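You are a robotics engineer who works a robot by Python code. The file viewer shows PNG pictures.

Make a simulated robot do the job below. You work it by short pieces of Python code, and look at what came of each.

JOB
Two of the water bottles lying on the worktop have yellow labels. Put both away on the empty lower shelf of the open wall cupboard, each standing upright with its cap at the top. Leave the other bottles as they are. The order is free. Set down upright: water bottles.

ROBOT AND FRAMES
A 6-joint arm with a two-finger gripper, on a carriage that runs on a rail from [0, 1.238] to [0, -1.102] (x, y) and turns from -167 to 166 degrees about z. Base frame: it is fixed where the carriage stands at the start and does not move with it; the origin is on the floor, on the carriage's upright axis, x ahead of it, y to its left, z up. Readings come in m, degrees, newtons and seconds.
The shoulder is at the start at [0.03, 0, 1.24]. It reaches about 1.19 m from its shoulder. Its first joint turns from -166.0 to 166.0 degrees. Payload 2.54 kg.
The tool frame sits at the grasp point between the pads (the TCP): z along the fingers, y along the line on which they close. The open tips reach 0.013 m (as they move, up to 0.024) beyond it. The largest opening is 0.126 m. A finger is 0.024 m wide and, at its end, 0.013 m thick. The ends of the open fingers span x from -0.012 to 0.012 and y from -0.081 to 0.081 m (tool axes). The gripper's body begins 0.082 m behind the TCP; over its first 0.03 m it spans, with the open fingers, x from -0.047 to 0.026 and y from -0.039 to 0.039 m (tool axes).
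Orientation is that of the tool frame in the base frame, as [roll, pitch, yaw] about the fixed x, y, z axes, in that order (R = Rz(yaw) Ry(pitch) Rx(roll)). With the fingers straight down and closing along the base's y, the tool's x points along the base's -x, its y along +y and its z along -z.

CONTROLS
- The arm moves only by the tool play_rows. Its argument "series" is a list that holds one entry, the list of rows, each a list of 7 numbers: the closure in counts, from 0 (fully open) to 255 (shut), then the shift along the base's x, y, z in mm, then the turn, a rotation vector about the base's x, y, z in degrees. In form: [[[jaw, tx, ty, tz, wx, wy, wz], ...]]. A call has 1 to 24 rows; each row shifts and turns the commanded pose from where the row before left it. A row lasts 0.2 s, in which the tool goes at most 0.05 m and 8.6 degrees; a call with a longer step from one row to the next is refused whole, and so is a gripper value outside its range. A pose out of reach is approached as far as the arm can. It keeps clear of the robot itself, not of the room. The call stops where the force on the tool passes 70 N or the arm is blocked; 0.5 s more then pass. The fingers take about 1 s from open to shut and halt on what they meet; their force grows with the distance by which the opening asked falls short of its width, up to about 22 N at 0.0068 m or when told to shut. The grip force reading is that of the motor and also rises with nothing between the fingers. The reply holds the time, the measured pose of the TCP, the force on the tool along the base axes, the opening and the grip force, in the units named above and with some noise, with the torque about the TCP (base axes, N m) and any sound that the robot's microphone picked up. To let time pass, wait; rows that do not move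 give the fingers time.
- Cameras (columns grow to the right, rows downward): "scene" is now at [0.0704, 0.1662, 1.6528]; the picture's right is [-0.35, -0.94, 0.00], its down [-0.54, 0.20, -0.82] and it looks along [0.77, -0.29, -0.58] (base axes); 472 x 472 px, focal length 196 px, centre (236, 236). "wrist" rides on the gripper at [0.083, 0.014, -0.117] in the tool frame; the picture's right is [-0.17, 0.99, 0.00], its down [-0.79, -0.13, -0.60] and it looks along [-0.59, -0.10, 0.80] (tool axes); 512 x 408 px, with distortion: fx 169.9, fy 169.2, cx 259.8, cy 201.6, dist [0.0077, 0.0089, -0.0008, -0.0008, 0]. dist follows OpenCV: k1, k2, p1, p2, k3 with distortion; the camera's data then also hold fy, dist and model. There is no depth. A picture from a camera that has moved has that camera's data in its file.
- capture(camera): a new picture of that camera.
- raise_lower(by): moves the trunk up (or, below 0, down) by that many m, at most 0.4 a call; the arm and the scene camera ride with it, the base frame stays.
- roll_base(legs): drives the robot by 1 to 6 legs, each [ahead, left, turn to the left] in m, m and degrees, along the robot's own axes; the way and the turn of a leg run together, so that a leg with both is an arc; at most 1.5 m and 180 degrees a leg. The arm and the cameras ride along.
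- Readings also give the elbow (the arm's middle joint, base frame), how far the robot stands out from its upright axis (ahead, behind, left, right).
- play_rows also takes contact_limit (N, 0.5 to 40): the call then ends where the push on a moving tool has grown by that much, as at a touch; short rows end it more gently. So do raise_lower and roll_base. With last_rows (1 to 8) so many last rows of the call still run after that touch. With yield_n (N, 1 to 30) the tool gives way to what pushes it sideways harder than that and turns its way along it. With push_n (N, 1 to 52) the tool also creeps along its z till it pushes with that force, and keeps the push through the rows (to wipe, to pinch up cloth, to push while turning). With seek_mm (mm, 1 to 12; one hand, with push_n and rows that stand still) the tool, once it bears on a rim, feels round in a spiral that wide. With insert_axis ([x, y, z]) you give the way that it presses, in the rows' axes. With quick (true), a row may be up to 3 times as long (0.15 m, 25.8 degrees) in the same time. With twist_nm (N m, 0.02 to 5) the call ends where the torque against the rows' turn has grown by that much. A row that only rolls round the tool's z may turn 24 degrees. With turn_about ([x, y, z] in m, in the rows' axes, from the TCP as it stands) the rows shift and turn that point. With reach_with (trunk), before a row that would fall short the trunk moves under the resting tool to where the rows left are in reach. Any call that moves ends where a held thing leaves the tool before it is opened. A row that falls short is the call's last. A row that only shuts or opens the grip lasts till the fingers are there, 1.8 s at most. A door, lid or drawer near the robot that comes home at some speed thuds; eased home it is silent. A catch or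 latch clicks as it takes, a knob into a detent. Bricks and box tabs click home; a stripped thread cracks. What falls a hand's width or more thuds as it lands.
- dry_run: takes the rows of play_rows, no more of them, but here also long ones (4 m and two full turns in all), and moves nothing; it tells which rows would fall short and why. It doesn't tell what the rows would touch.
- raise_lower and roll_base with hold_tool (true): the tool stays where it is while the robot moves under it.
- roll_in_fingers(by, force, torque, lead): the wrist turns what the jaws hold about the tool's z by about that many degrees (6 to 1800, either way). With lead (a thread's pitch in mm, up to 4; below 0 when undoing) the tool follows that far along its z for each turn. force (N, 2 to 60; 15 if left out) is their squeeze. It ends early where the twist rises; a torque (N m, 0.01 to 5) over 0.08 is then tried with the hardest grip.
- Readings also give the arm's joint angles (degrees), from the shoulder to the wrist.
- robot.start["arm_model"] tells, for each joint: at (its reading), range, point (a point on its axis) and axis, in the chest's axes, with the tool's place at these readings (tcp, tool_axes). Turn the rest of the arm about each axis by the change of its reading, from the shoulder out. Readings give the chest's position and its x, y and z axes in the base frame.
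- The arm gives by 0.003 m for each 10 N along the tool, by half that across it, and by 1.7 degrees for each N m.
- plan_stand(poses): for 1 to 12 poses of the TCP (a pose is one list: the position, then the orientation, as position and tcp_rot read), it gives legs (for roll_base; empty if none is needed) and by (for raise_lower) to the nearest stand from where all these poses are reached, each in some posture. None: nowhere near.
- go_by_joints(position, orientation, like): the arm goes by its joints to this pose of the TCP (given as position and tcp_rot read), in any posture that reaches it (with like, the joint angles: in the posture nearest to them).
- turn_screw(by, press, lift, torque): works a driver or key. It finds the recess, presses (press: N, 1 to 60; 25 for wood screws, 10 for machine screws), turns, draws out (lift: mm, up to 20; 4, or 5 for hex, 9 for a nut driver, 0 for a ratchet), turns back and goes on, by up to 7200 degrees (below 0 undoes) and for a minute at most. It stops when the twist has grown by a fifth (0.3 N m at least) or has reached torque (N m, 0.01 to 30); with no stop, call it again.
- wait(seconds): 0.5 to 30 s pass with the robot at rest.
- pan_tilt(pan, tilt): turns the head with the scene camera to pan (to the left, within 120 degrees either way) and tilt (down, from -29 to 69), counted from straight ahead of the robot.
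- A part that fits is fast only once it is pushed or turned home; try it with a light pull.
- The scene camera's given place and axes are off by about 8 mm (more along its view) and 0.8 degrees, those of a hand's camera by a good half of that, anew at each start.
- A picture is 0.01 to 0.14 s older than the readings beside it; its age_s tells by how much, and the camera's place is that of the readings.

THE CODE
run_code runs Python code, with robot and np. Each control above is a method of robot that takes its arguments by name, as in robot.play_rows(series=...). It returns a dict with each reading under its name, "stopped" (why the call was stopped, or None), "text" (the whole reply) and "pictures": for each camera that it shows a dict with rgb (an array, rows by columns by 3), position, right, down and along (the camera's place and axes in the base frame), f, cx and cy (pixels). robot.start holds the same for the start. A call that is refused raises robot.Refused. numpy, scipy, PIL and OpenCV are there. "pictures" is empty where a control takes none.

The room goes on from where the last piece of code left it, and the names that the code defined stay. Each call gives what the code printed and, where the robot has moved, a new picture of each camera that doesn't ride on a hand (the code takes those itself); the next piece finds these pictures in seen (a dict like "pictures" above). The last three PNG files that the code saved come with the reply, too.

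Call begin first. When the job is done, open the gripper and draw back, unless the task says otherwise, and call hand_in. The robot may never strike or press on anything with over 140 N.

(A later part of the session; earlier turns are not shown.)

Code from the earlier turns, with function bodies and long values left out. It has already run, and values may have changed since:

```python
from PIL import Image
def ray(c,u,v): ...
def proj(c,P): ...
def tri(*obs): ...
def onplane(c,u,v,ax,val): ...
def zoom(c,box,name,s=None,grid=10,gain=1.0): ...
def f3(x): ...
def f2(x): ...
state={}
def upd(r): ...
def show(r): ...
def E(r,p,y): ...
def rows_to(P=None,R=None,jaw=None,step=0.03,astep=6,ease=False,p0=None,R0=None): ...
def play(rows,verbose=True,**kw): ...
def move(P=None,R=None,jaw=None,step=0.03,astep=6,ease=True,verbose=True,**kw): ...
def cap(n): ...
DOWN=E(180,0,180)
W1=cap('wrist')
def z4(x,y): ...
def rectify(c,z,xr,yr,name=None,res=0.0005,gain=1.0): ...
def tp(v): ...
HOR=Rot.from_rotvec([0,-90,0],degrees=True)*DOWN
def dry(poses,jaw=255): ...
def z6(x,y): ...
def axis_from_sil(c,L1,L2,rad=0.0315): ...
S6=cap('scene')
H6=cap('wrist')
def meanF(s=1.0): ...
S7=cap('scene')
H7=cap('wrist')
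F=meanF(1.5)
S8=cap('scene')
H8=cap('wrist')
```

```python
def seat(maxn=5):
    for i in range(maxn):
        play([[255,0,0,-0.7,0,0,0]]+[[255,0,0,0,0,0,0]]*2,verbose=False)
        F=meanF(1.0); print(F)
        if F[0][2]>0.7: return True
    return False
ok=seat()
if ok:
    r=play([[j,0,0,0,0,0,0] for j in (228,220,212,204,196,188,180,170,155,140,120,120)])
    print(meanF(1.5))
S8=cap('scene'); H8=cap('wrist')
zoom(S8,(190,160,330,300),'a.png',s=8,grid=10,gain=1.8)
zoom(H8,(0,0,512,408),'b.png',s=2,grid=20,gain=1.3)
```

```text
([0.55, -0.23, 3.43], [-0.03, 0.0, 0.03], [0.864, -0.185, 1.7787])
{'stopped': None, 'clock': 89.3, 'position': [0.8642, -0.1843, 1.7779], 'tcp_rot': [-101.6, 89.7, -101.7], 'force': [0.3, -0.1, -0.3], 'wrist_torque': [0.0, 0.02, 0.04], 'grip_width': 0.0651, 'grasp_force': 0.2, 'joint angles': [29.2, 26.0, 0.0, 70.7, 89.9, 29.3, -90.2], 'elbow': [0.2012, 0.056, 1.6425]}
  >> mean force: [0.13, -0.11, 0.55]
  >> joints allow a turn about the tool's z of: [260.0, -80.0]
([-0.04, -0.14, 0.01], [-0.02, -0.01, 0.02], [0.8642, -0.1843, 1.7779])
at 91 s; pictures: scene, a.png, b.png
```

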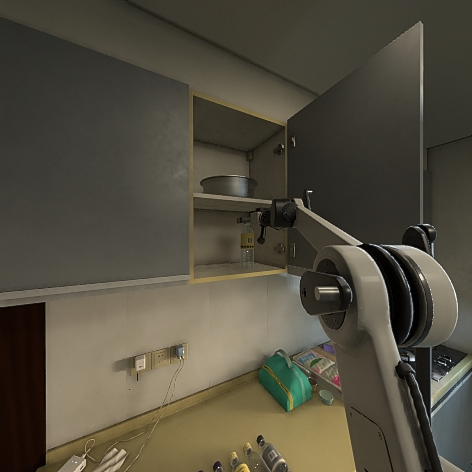

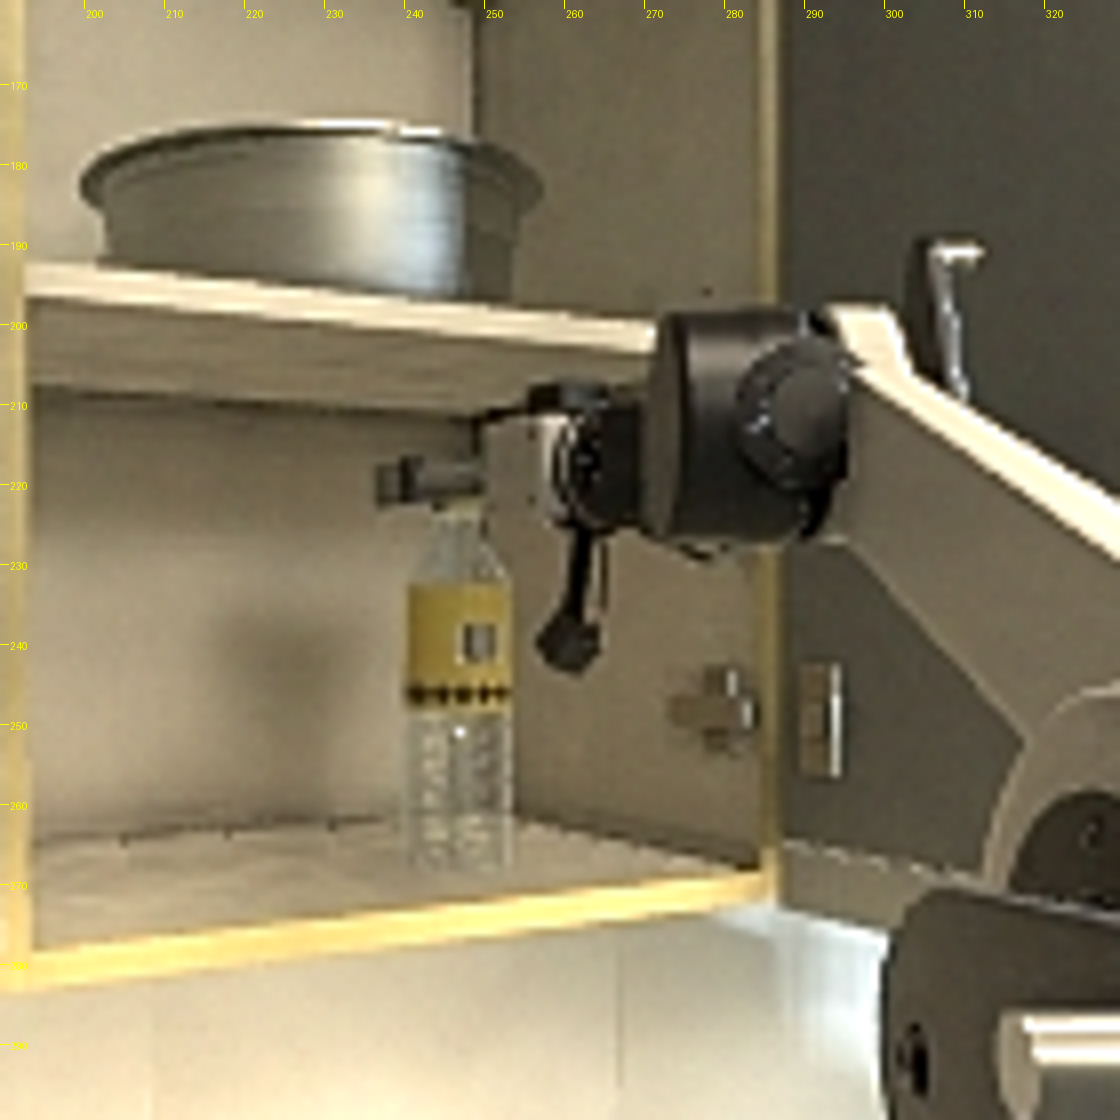

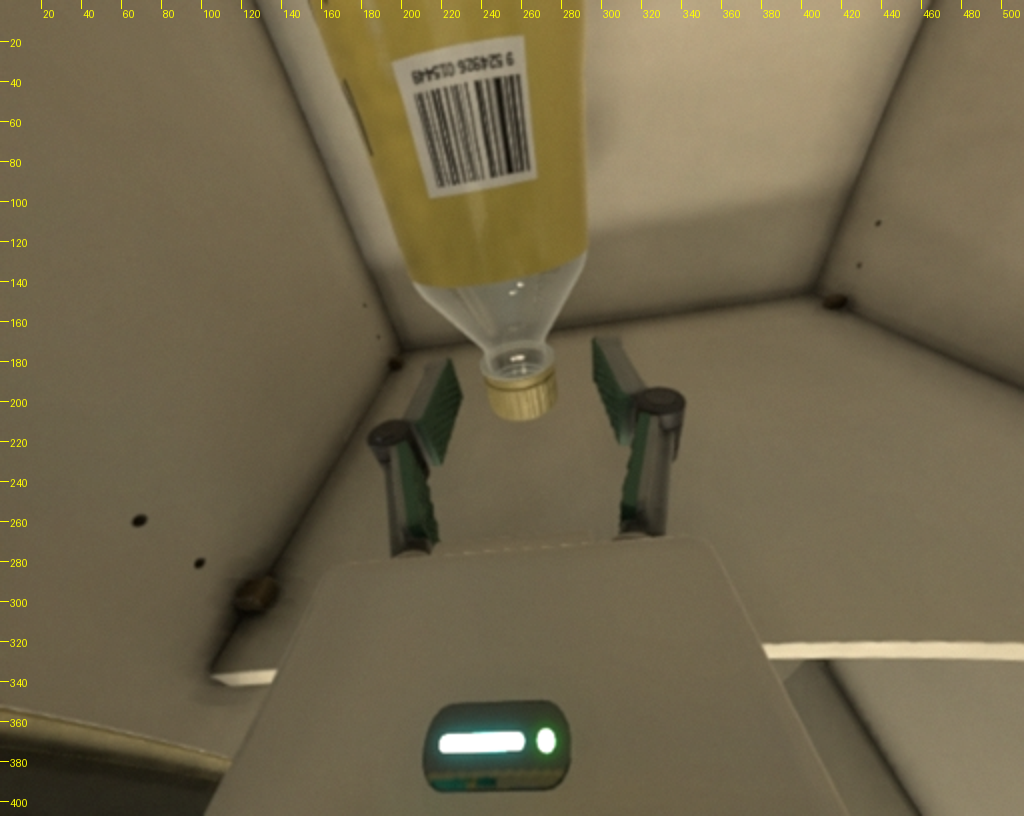

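```python
move([0.80,-0.1845,1.779],HOR,step=0.012,verbose=False)
move([0.70,-0.1845,1.779],HOR,step=0.025,verbose=False)
move([0.62,-0.08,1.76],HOR,step=0.03,verbose=False)
S9=cap('scene'); zoom(S9,(170,160,330,300),'a.png',s=7,grid=10,gain=1.8)
move([0.62,-0.05,1.40],HOR,step=0.035,verbose=False)
move([0.62,-0.05,1.2],DOWN,step=0.03,astep=5)
move([0.70,-0.045,1.0],DOWN,jaw=140,step=0.03,verbose=False)
move([0.744,-0.045,0.90],DOWN,step=0.015)
robot.pan_tilt(pan=-20,tilt=45)
H9=cap('wrist')
zoom(H9,(130,60,390,300),'b.png',s=5,grid=10)
print(proj(H9,[state['p'],[0.7305,-0.0419,0.844]]))
```

```text
{'stopped': None, 'clock': 104.0, 'position': [0.6194, -0.0509, 1.1996], 'tcp_rot': [-179.8, 0.0, -179.7], 'force': [-0.2, 0.2, 0.2], 'wrist_torque': [0.0, -0.03, 0.01], 'grip_width': 0.0651, 'grasp_force': 0.1, 'joint angles': [18.8, 22.5, 0.0, 121.9, -0.1, 89.8, -19.1], 'elbow': [0.1912, 0.0929, 1.6513]}
  >> joints allow a turn about the tool's z of: [190.0, -150.0]
{'stopped': None, 'clock': 108.9, 'position': [0.7433, -0.0421, 0.8983], 'tcp_rot': [-179.8, 0.0, 179.9], 'force': [0.2, -1.3, 0.4], 'wrist_torque': [0.01, -0.02, 0.02], 'grip_width': 0.0555, 'grasp_force': 0.1, 'joint angles': [15.1, 60.1, 0.0, 142.6, -0.1, 89.9, -15.0], 'elbow': [0.4062, 0.0478, 1.4614]}
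  >> joints allow a turn about the tool's z of: [180.0, -150.0]
[[260.84998317 198.59256624]
 [258.91975528 159.11856374]]
at 110 s; pictures: scene, a.png, b.png
```

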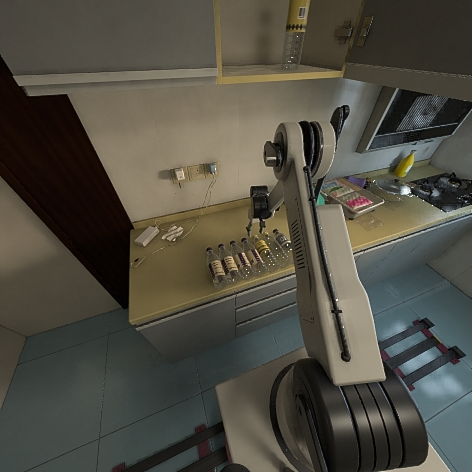

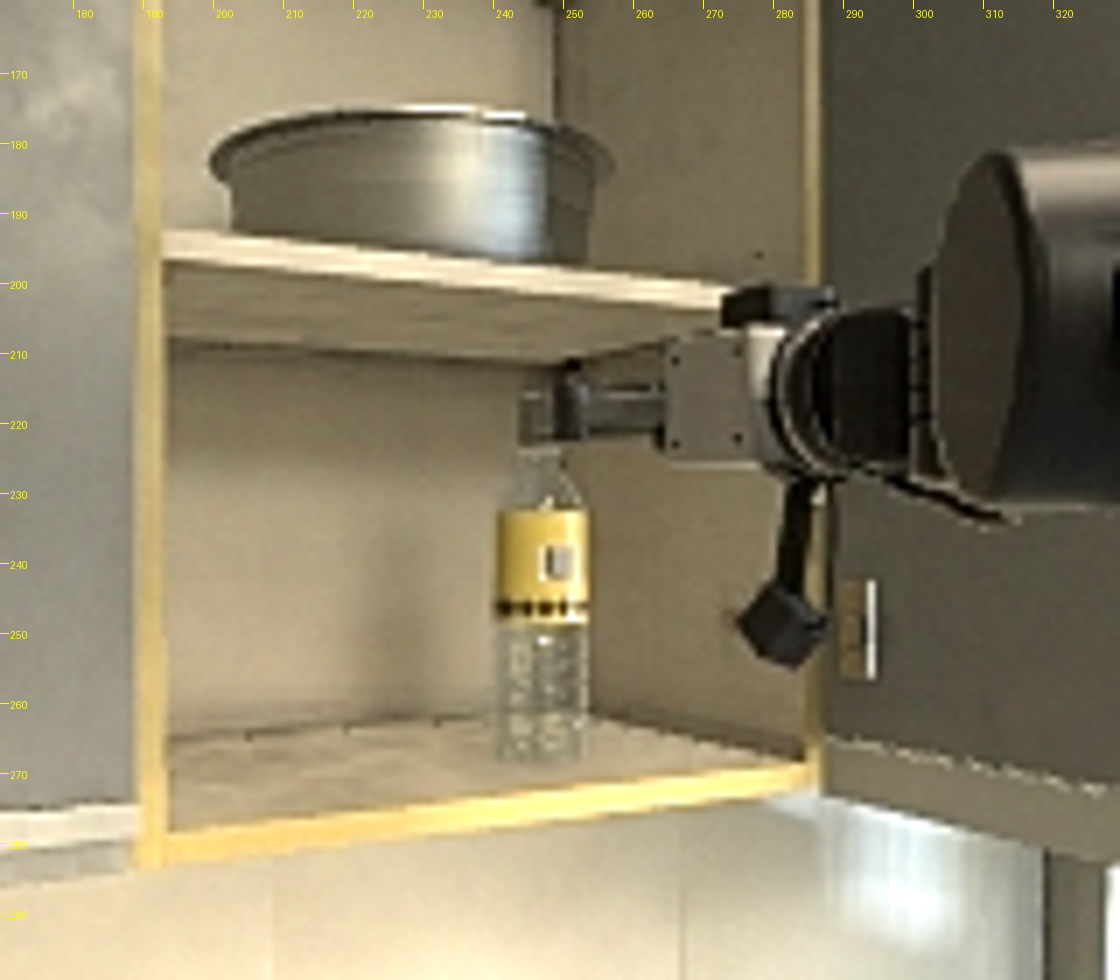

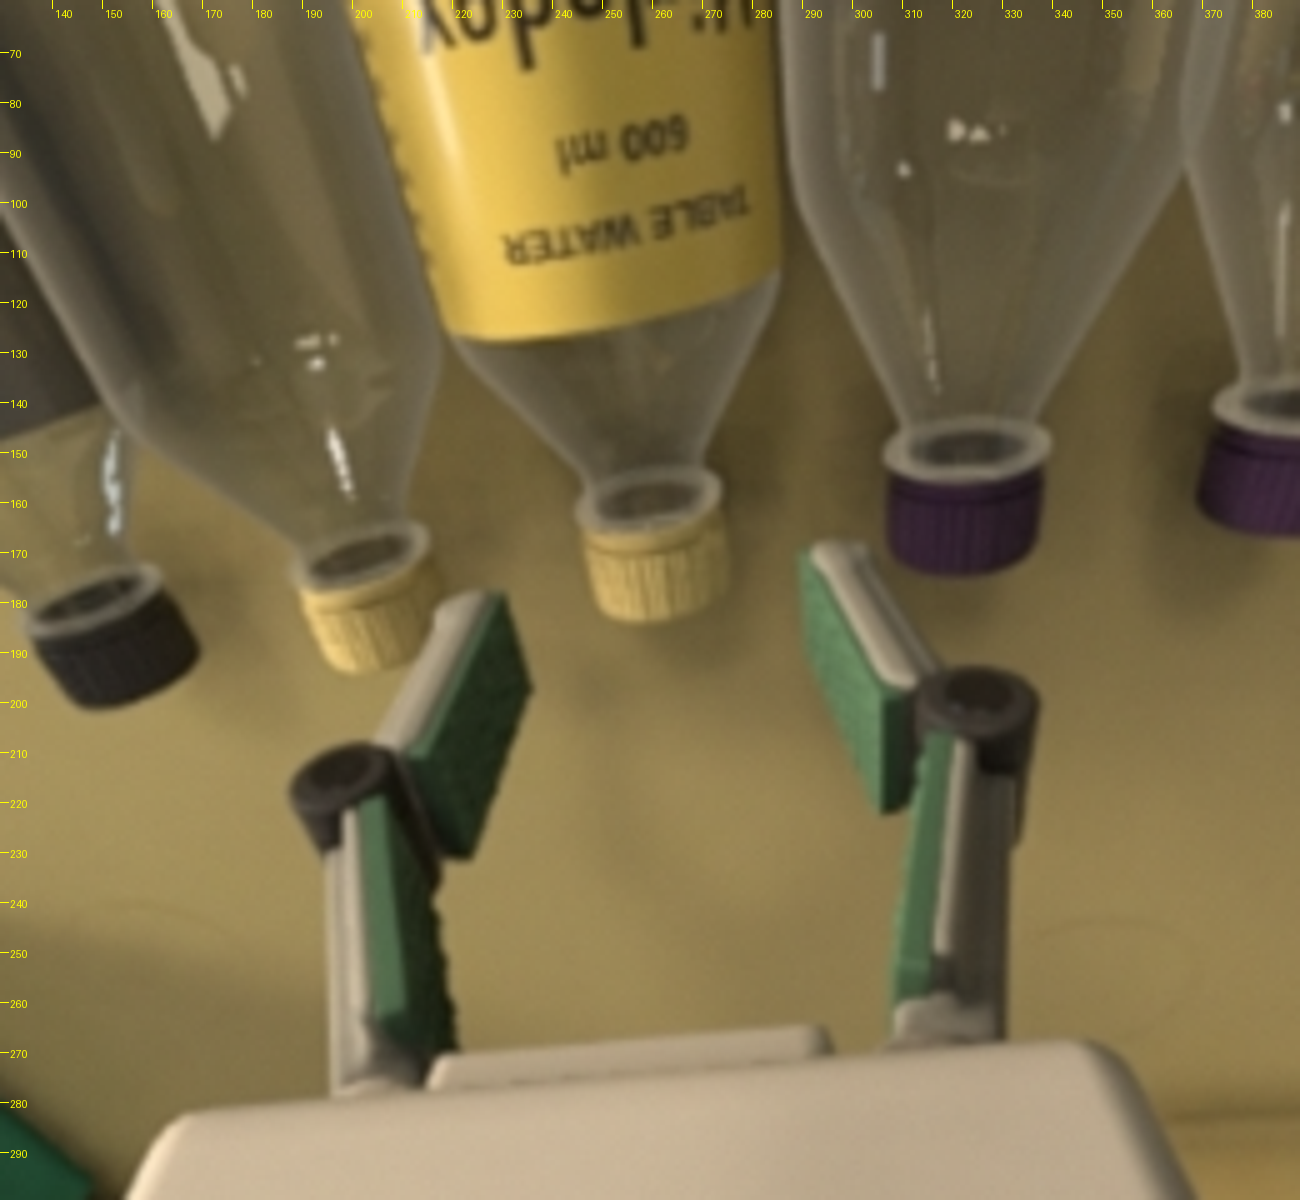

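```python
print(meanF(0.5))
r=move([0.744,-0.0435,0.85],DOWN,jaw=152,step=0.01,contact_limit=3)
print(meanF(0.7))
H10=cap('wrist')
zoom(H10,(130,60,390,300),'a.png',s=5,grid=10)
print(proj(H10,[state['p'],[0.7305,-0.0413,0.844]]))
```

```text
([0.12, -0.3, -0.34], [-0.01, -0.01, -0.03], [0.7434, -0.042, 0.8983])
{'stopped': None, 'clock': 113.5, 'position': [0.7437, -0.0451, 0.8518], 'tcp_rot': [179.7, 0.2, 179.8], 'force': [-0.6, -0.2, -0.2], 'wrist_torque': [-0.02, 0.01, 0.01], 'grip_width': 0.0492, 'grasp_force': 0.0, 'joint angles': [15.4, 65.3, 0.0, 145.6, 0.4, 89.8, -15.3], 'elbow': [0.424, 0.0441, 1.4287]}
  >> joints allow a turn about the tool's z of: [180.0, -150.0]
([0.08, -0.01, 0.01], [0.0, 0.01, 0.02], [0.7437, -0.0451, 0.8517])
[[260.75192562 198.93793158]
 [262.53116582 180.22219019]]
at 114 s; pictures: scene, a.png
```

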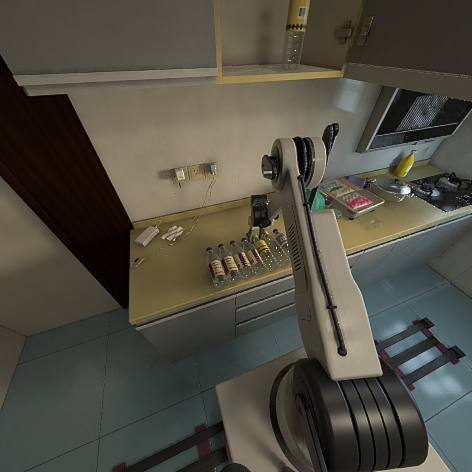

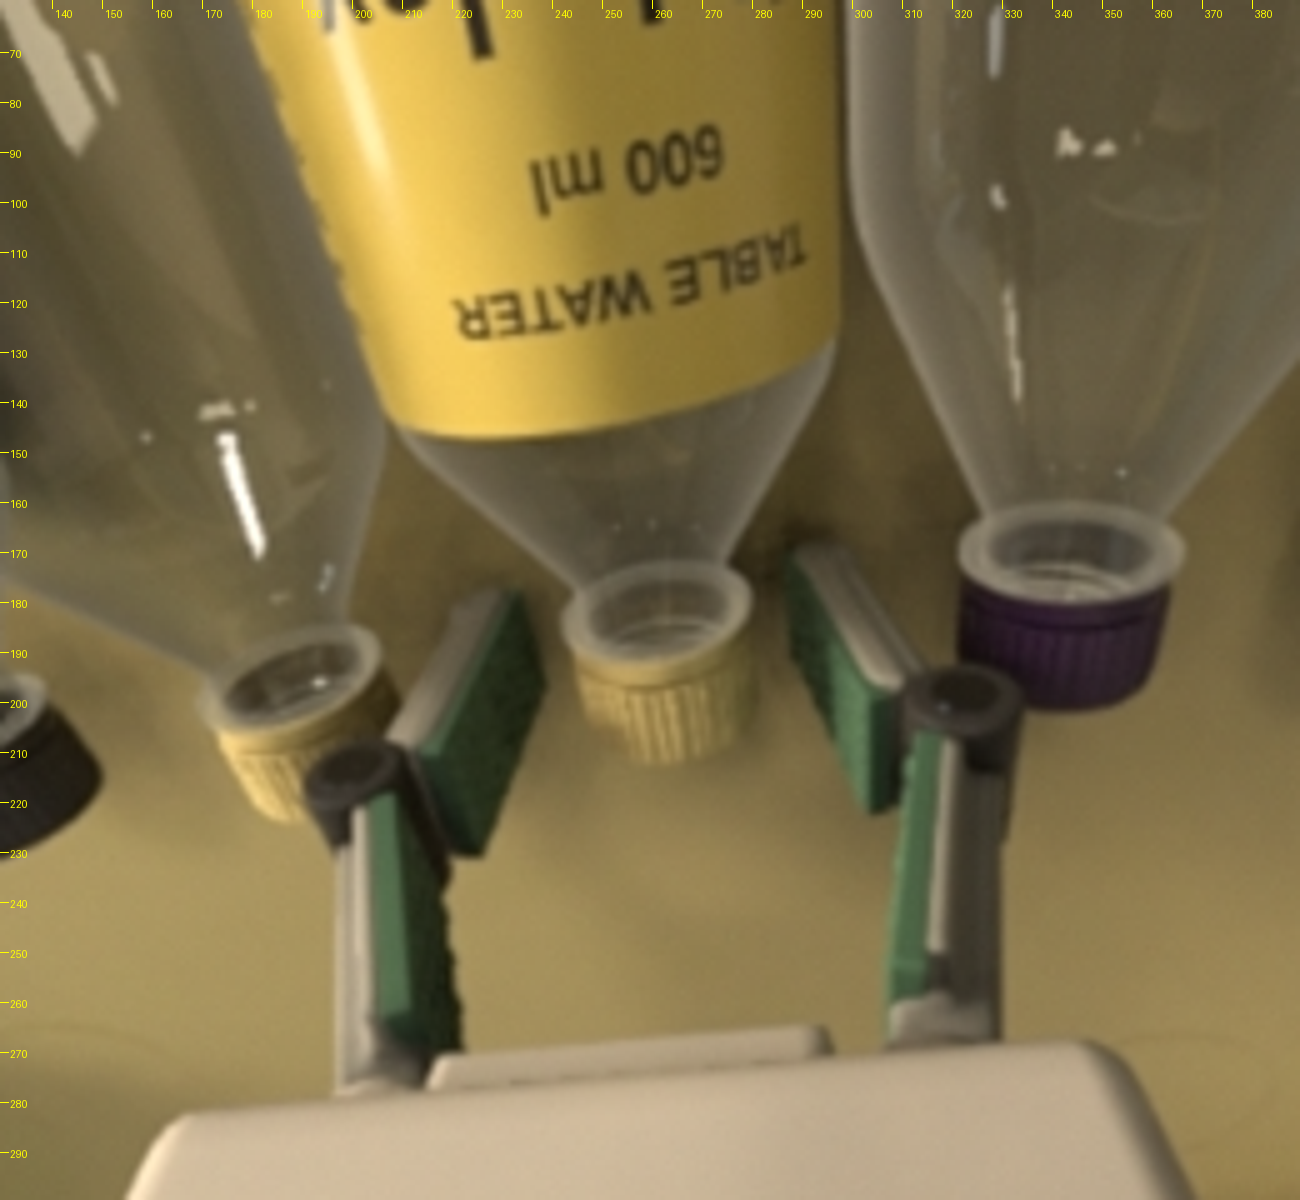

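```python
play([[152,-0.5,1.2,-1,0,0,0],[152,0,0,0,0,0,0],[152,0,0,0,0,0,0]],verbose=False)
print(meanF(0.7))
H11=cap('wrist')
zoom(H11,(190,140,340,280),'a.png',s=8,grid=10,gain=1.2)
```

```text
([0.15, 0.15, -0.14], [0.01, -0.03, 0.03], [0.7434, -0.0439, 0.8481])
at 116 s; pictures: scene, a.png
```

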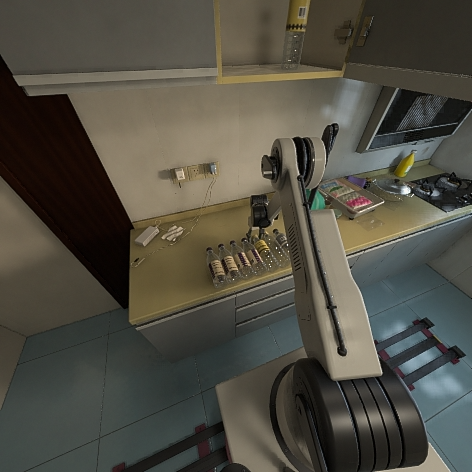

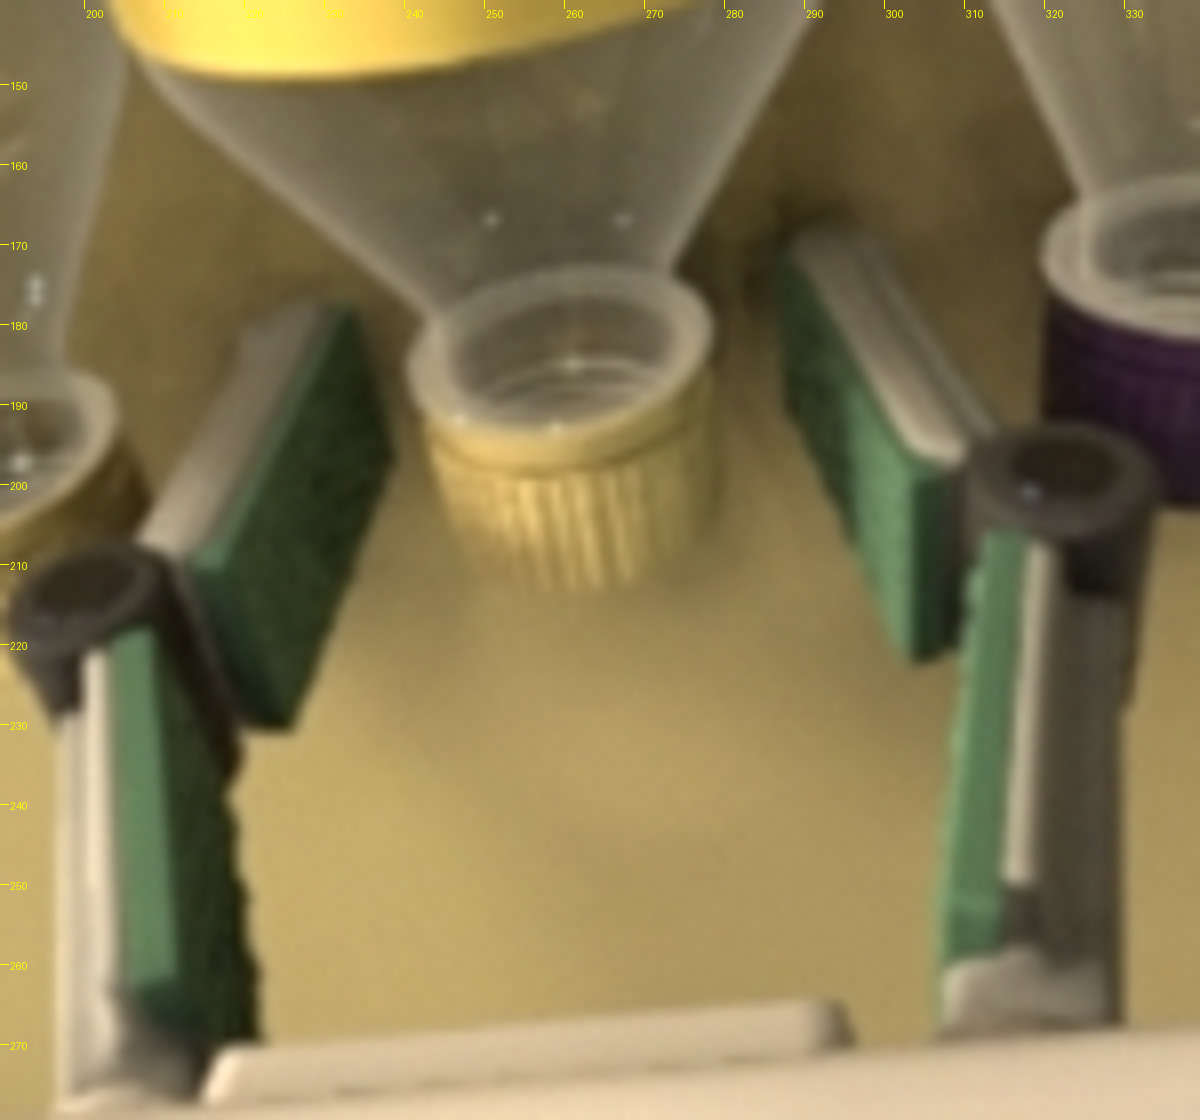

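```python
r=play([[j,0,0,0,0,0,0] for j in (165,175,185,195,205,220,255,255)])
print(meanF(1))
r=play([[255,0,0,1.5,0,0,0]]*8+[[255,0,0,0,0,0,0]]*2)
print(meanF(1))
H12=cap('wrist')
zoom(H12,(0,0,512,300),'a.png',s=3,grid=20)
```

```text
{'stopped': None, 'clock': 118.8, 'position': [0.7435, -0.0439, 0.8481], 'tcp_rot': [179.7, 0.2, 179.8], 'force': [0.2, -0.2, 1.8], 'wrist_torque': [-0.03, 0.09, 0.01], 'grip_width': 0.02, 'grasp_force': 21.1, 'joint angles': [15.3, 65.4, 0.0, 145.7, 0.3, 90.0, -15.2], 'elbow': [0.4225, 0.0442, 1.4251]}
  >> mean force: [0.16, -0.05, 0.43]
  >> joints allow a turn about the tool's z of: [180.0, -150.0]
([0.31, 0.08, 1.16], [0.02, 0.07, -0.01], [0.7434, -0.0439, 0.8483])
{'stopped': None, 'clock': 121.9, 'position': [0.7429, -0.0452, 0.8616], 'tcp_rot': [179.7, 0.3, 179.8], 'force': [-0.4, 0.9, -0.4], 'wrist_torque': [0.01, -0.01, 0.02], 'grip_width': 0.0194, 'grasp_force': 20.6, 'joint angles': [15.4, 64.1, 0.0, 145.2, 0.4, 89.8, -15.2], 'elbow': [0.4175, 0.0458, 1.4372]}
  >> mean force: [0.41, -0.04, -0.32]
  >> joints allow a turn about the tool's z of: [180.0, -150.0]
([-0.21, 0.13, -0.37], [-0.03, -0.03, -0.02], [0.7429, -0.0452, 0.8615])
at 123 s; pictures: scene, a.png
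```

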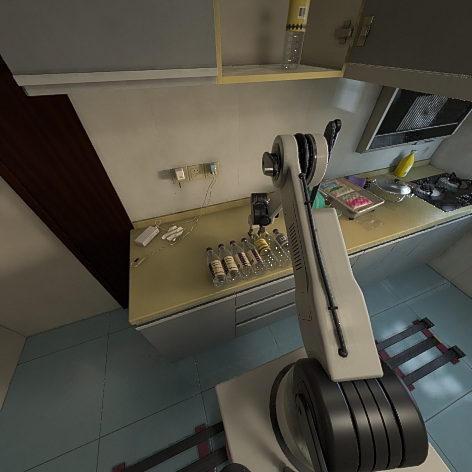

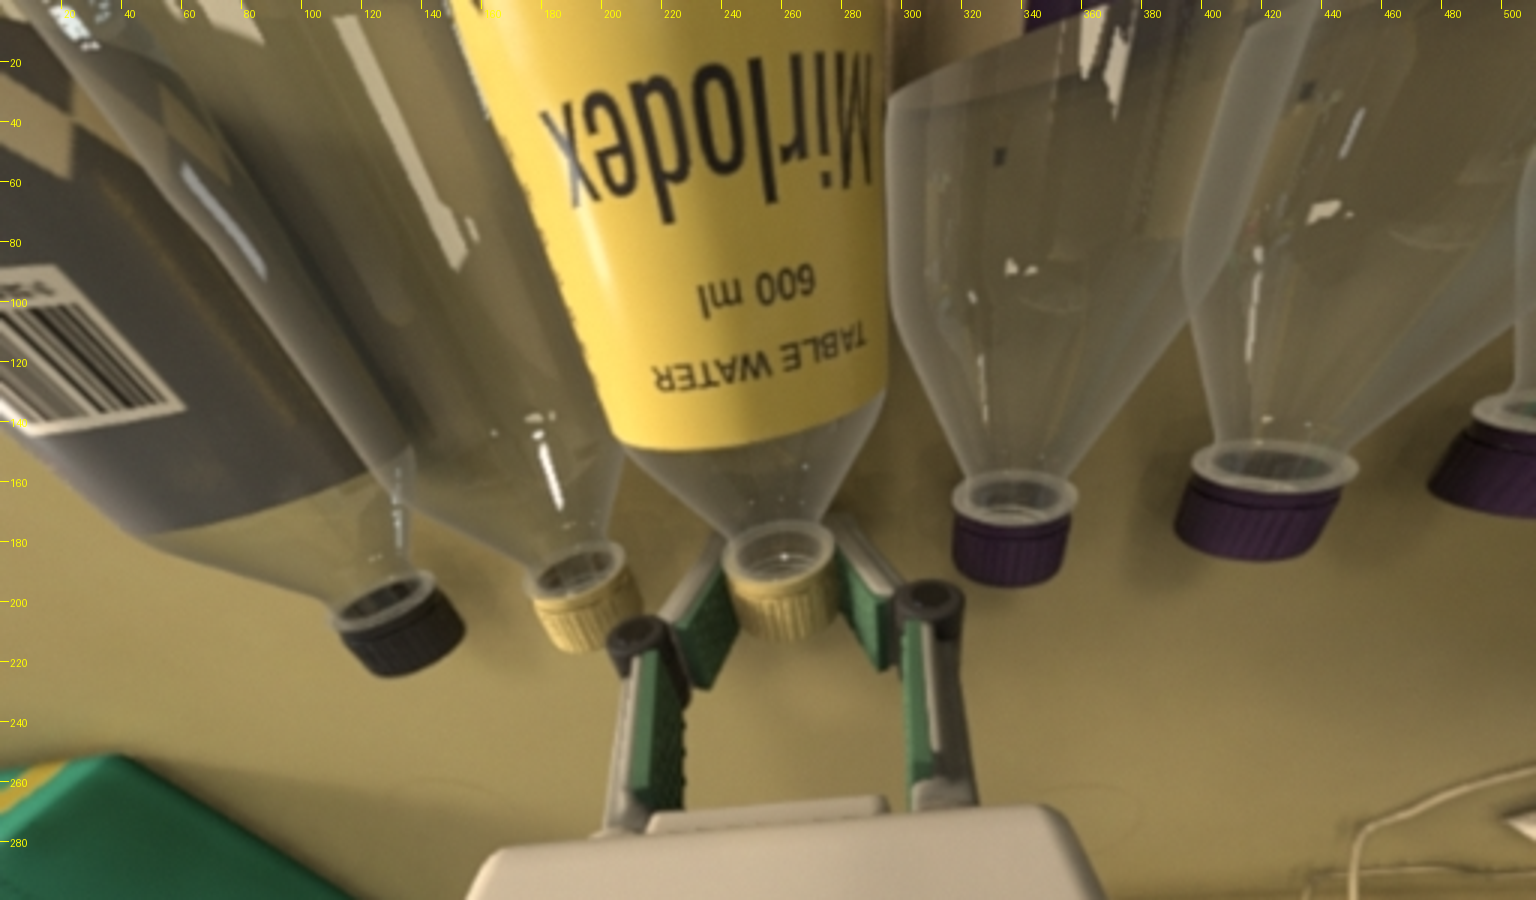

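```python
r=play([[255,0,0,4,0,0,0]]*6+[[255,0,0,10,0,0,0]]*6+[[255,0,0,5,0,0,0]],verbose=False)
H13=cap('wrist')
zoom(H13,(0,0,512,300),'a.png',s=2,grid=20)
if not r['stopped']:
    move([0.62,-0.05,1.2],DOWN,step=0.025,verbose=False)
    move([0.66,-0.05,1.35],HOR,step=0.03,astep=4,verbose=False)
    move([0.62,-0.05,1.48],HOR,step=0.025,verbose=False)
    move([0.62,-0.045,1.795],HOR,step=0.025,verbose=False)
    move([0.70,-0.045,1.795],HOR,step=0.02)
robot.pan_tilt(pan=-28,tilt=0)
S10=cap('scene'); H14=cap('wrist')
zoom(S10,(170,160,330,300),'b.png',s=8,grid=10,gain=1.8)
zoom(H14,(0,0,512,408),'c.png',s=2,grid=20,gain=1.3)
print(proj(S10,[state['p']+[0.005,0,0],state['p']+[0.005,0,-0.222]]))
```

```text
{'stopped': None, 'clock': 142.9, 'position': [0.6998, -0.0437, 1.795], 'tcp_rot': [-175.9, 89.7, -175.8], 'force': [-0.6, -0.3, 0.3], 'wrist_torque': [0.01, -0.01, 0.02], 'grip_width': 0.0201, 'grasp_force': 21.1, 'joint angles': [24.0, -2.8, 0.0, 74.6, 89.3, 24.1, -89.4], 'elbow': [0.0099, 0.1593, 1.6862]}
  >> joints allow a turn about the tool's z of: [260.0, -80.0]
[[238.05991935 214.35195612]
 [238.05972996 274.3276689 ]]
at 144 s; pictures: scene, a.png, b.png, c.png
```

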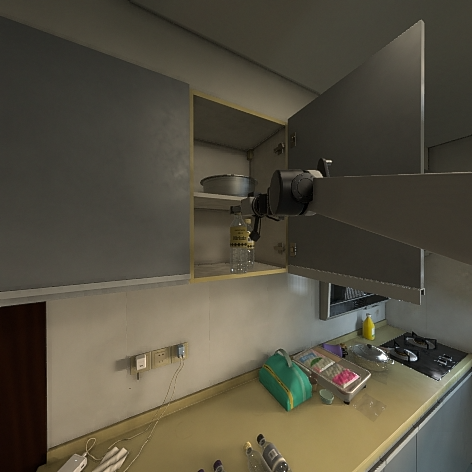

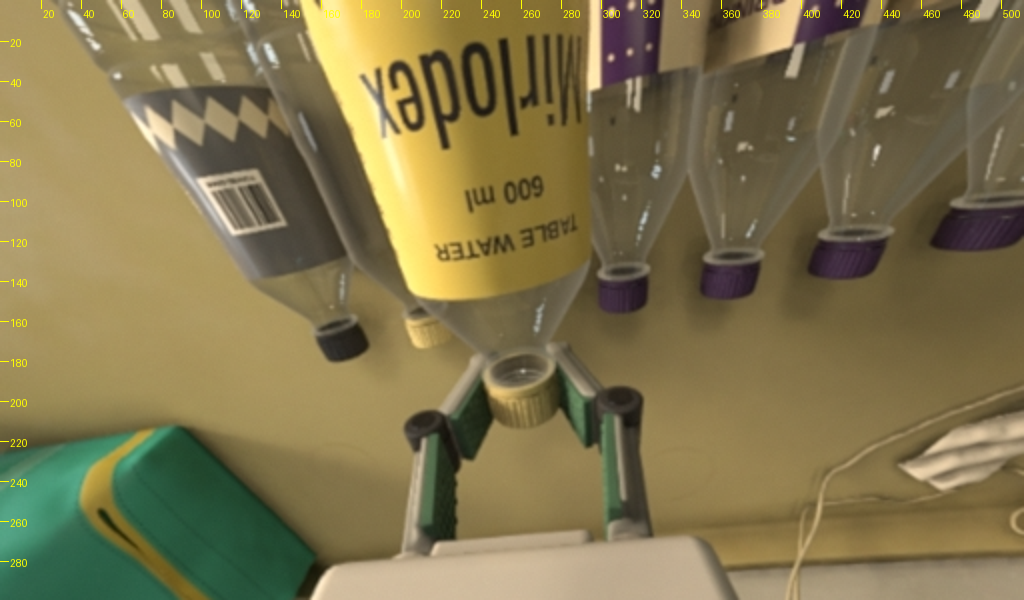

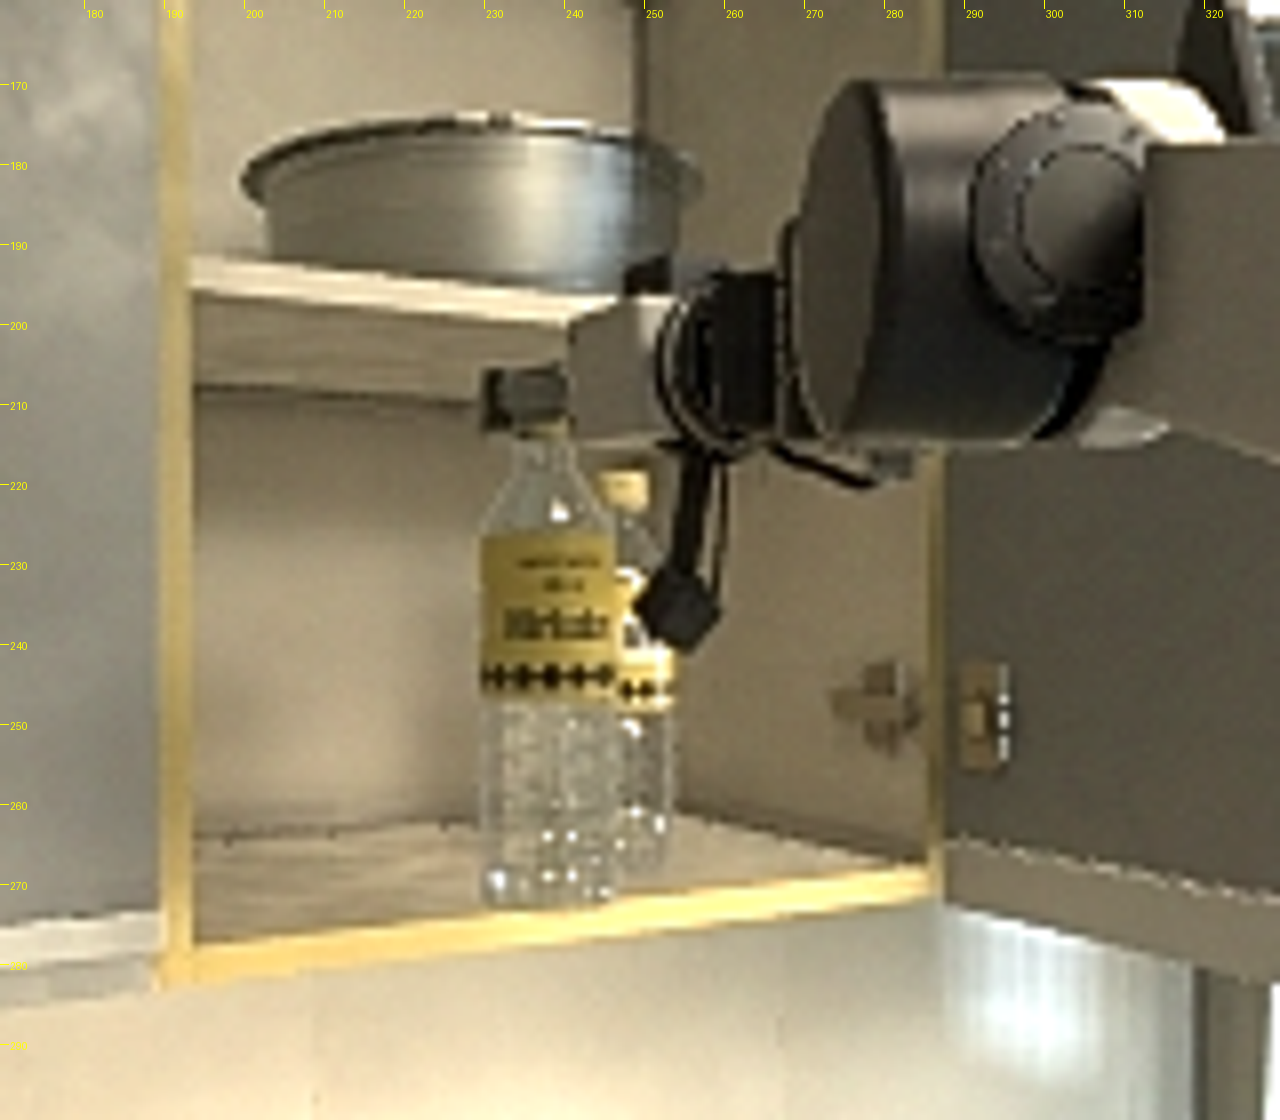

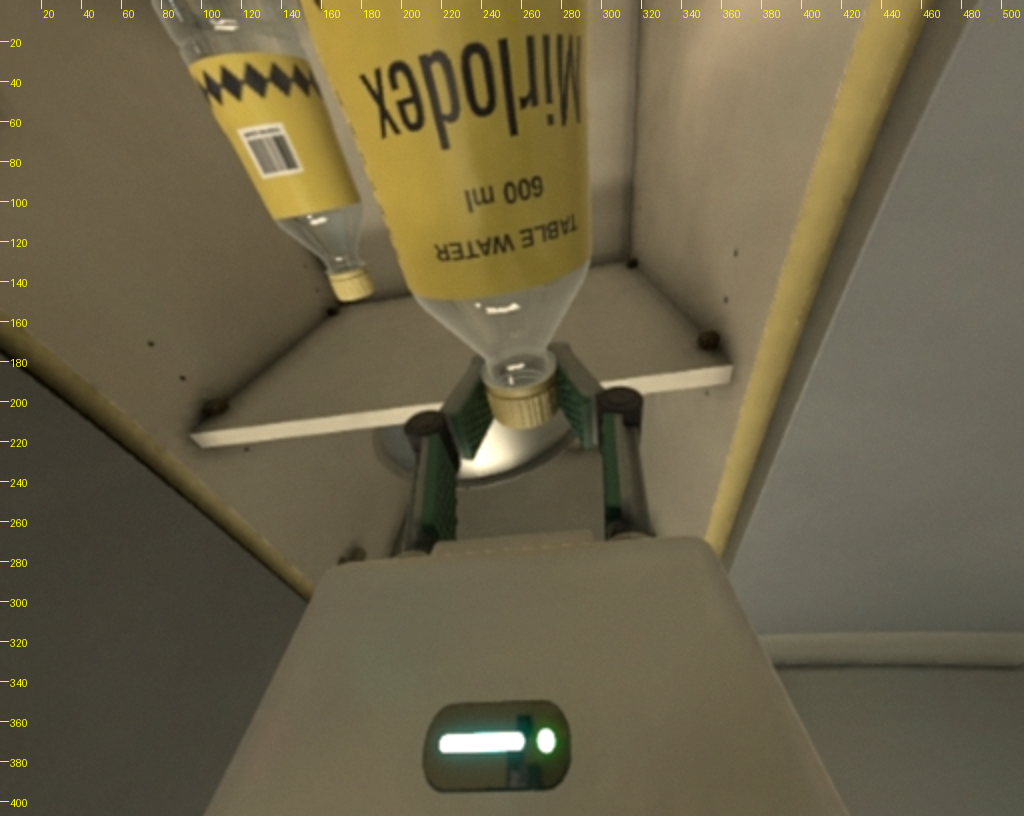

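```python
r=move([0.80,-0.045,1.793],HOR,step=0.01,contact_limit=3)
if not r['stopped']:
    r=move([0.865,-0.045,1.789],HOR,step=0.01,contact_limit=3)
if not r['stopped']:
    print(meanF())
    r=play([[255,0,0,-1,0,0,0]]*20,contact_limit=2)
    F=meanF(); print(F)
    ok=F[0][2]>0.7 or seat(3)
    print('seated',ok)
S11=cap('scene'); H15=cap('wrist')
zoom(S11,(170,160,330,300),'a.png',s=8,grid=10,gain=1.8)
zoom(H15,(0,0,512,408),'b.png',s=2,grid=20,gain=1.3)
```

```text
{'stopped': None, 'clock': 149.0, 'position': [0.8011, -0.0437, 1.7935], 'tcp_rot': [99.4, 89.6, 99.4], 'force': [0.6, -0.8, 0.7], 'wrist_torque': [0.03, 0.0, 0.0], 'grip_width': 0.0193, 'grasp_force': 21.6, 'joint angles': [20.0, 9.3, 0.0, 74.3, 89.8, 20.1, -89.4], 'elbow': [0.101, 0.125, 1.6804]}
  >> joints allow a turn about the tool's z of: [260.0, -80.0]
{'stopped': None, 'clock': 152.4, 'position': [0.8656, -0.0462, 1.7884], 'tcp_rot': [-69.5, 89.8, -69.6], 'force': [0.5, 0.0, -0.7], 'wrist_torque': [-0.04, -0.01, 0.02], 'grip_width': 0.0193, 'grasp_force': 21.1, 'joint angles': [18.1, 17.9, 0.0, 72.7, 90.3, 18.2, -90.6], 'elbow': [0.1605, 0.1065, 1.6661]}
  >> joints allow a turn about the tool's z of: [260.0, -80.0]
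([0.22, -0.06, -0.33], [-0.01, -0.03, 0.01], [0.8657, -0.0458, 1.7893])
{'stopped': "stopped in row 14: the force on the tool changed by as much as was asked; the commanded pose now lies on the row's line, as far along as the tool got", 'clock': 156.7, 'position': [0.8645, -0.0461, 1.7775], 'tcp_rot': [-60.1, 89.6, -60.0], 'force': [-0.1, -0.3, 1.1], 'wrist_torque': [-0.01, -0.02, -0.01], 'grip_width': 0.0193, 'grasp_force': 21.4, 'joint angles': [18.2, 17.3, 0.0, 74.7, 90.5, 18.3, -90.7], 'elbow': [0.1558, 0.1103, 1.6654]}
  >> joints allow a turn about the tool's z of: [260.0, -80.0]
  >> stopped in row 14: the force on the tool changed by as much as was asked; the commanded pose now lies on the row's line, as far along as the tool got
([0.17, 0.2, 0.27], [-0.03, 0.01, 0.04], [0.8646, -0.0461, 1.7775])
([-0.2, 0.09, 3.52], [0.01, -0.09, -0.01], [0.8641, -0.0461, 1.7774])
seated True
at 159 s; pictures: scene, a.png, b.png
```

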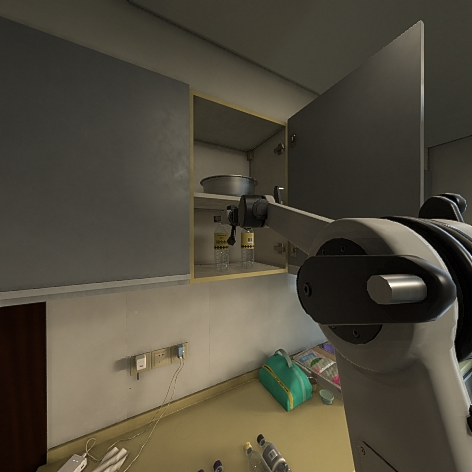

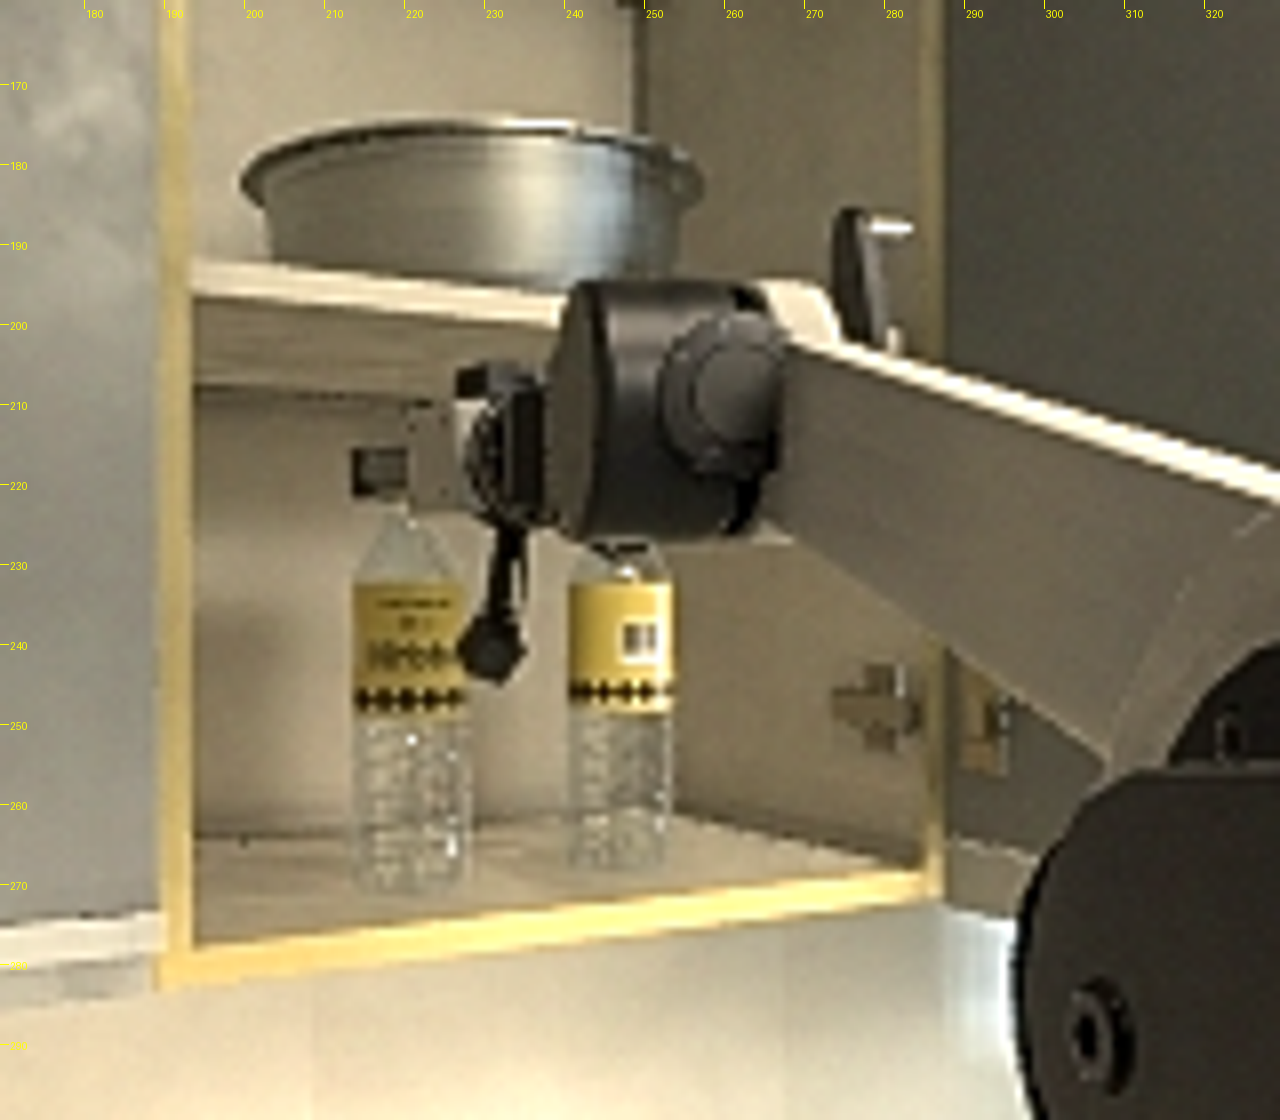

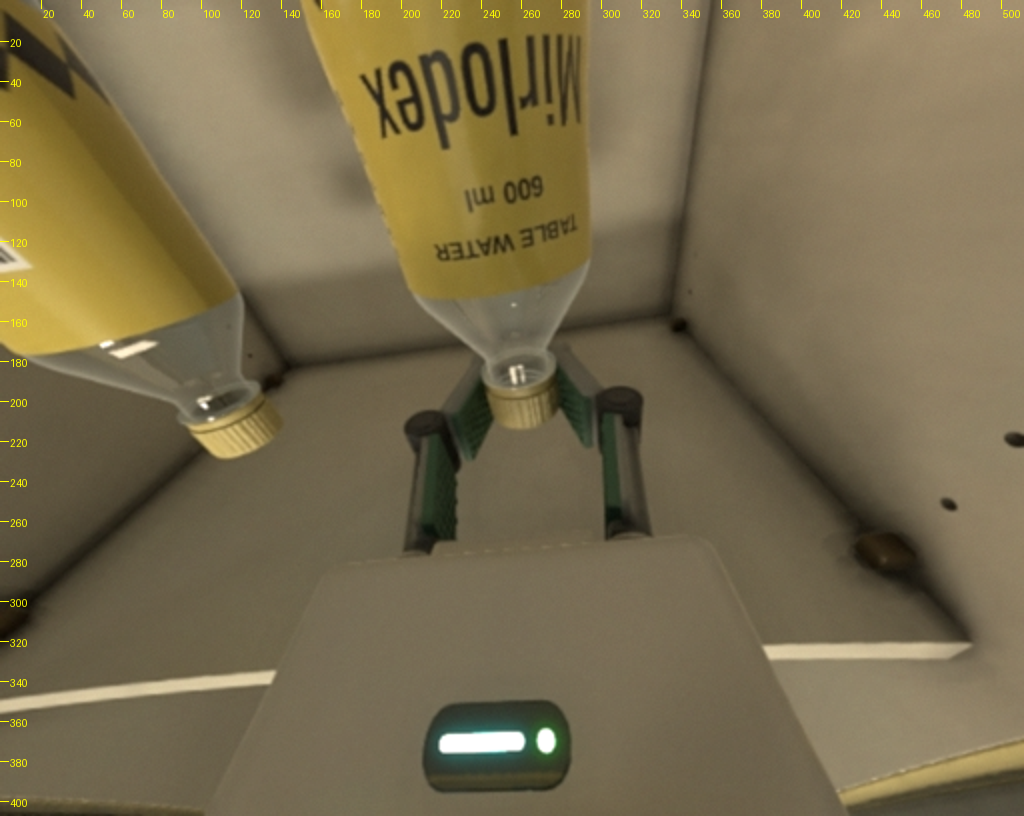

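```python
r=play([[j,0,0,0,0,0,0] for j in (228,220,212,204,196,188,180,170,155,140,120,120)])
print(meanF(1.5))
move([0.80,-0.046,1.778],HOR,step=0.012,verbose=False)
move([0.70,-0.046,1.778],HOR,step=0.025,verbose=False)
move([0.62,-0.08,1.70],HOR,jaw=0,step=0.025)
H16=cap('wrist')
zoom(H16,(0,0,512,408),'a.png',s=2,grid=20,gain=1.3)
move([0.62,-0.05,1.40],HOR,step=0.035,verbose=False)
move([0.62,-0.05,1.2],DOWN,step=0.03,astep=5,verbose=False)
move([0.6185,0.14,1.0995],DOWN,step=0.03)
robot.wait(seconds=2)
W2=cap('wrist'); S12=cap('scene')
zoom(S12,(170,160,330,300),'b.png',s=7,grid=10,gain=1.8)
a=rectify(W1,0.843,(0.48,0.80),(-0.26,0.36),res=0.0005); b=rectify(W2,0.843,(0.48,0.80),(-0.26,0.36),res=0.0005)
im=Image.new('RGB',(a.width,a.height*2)); im.paste(a,(0,0)); im.paste(b,(0,a.height)); im.save('c.png')
```

```text
{'stopped': None, 'clock': 162.9, 'position': [0.8637, -0.0471, 1.7761], 'tcp_rot': [-37.3, 89.7, -37.2], 'force': [-0.2, -0.3, -0.1], 'wrist_torque': [0.04, 0.02, -0.03], 'grip_width': 0.0646, 'grasp_force': 0.0, 'joint angles': [18.2, 17.1, 0.0, 74.9, 90.9, 18.3, -91.0], 'elbow': [0.1557, 0.1094, 1.6677]}
  >> mean force: [0.08, -0.14, 0.4]
  >> joints allow a turn about the tool's z of: [260.0, -80.0]
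([-0.02, 0.07, -0.01], [0.07, -0.02, 0.01], [0.8637, -0.0471, 1.7761])
{'stopped': None, 'clock': 170.2, 'position': [0.6194, -0.0806, 1.7], 'tcp_rot': [-27.6, 89.7, -27.7], 'force': [-0.2, -0.2, 0.0], 'wrist_torque': [0.0, -0.04, 0.04], 'grip_width': 0.1248, 'grasp_force': 0.1, 'joint angles': [33.0, -11.6, 0.0, 87.2, 90.6, 33.1, -90.7], 'elbow': [-0.0451, 0.1989, 1.6773]}
  >> joints allow a turn about the tool's z of: [260.0, -80.0]
{'stopped': None, 'clock': 180.2, 'position': [0.6184, 0.1417, 1.1011], 'tcp_rot': [-179.8, -0.2, -179.9], 'force': [-0.3, 0.0, -0.6], 'wrist_torque': [0.0, 0.02, 0.03], 'grip_width': 0.1248, 'grasp_force': 0.0, 'joint angles': [0.8, 27.6, 0.0, 136.8, -0.1, 90.2, -1.0], 'elbow': [0.2367, 0.1466, 1.6353]}
  >> joints allow a turn about the tool's z of: [170.0, -170.0]
at 182 s; pictures: scene, a.png, b.png, c.png
```

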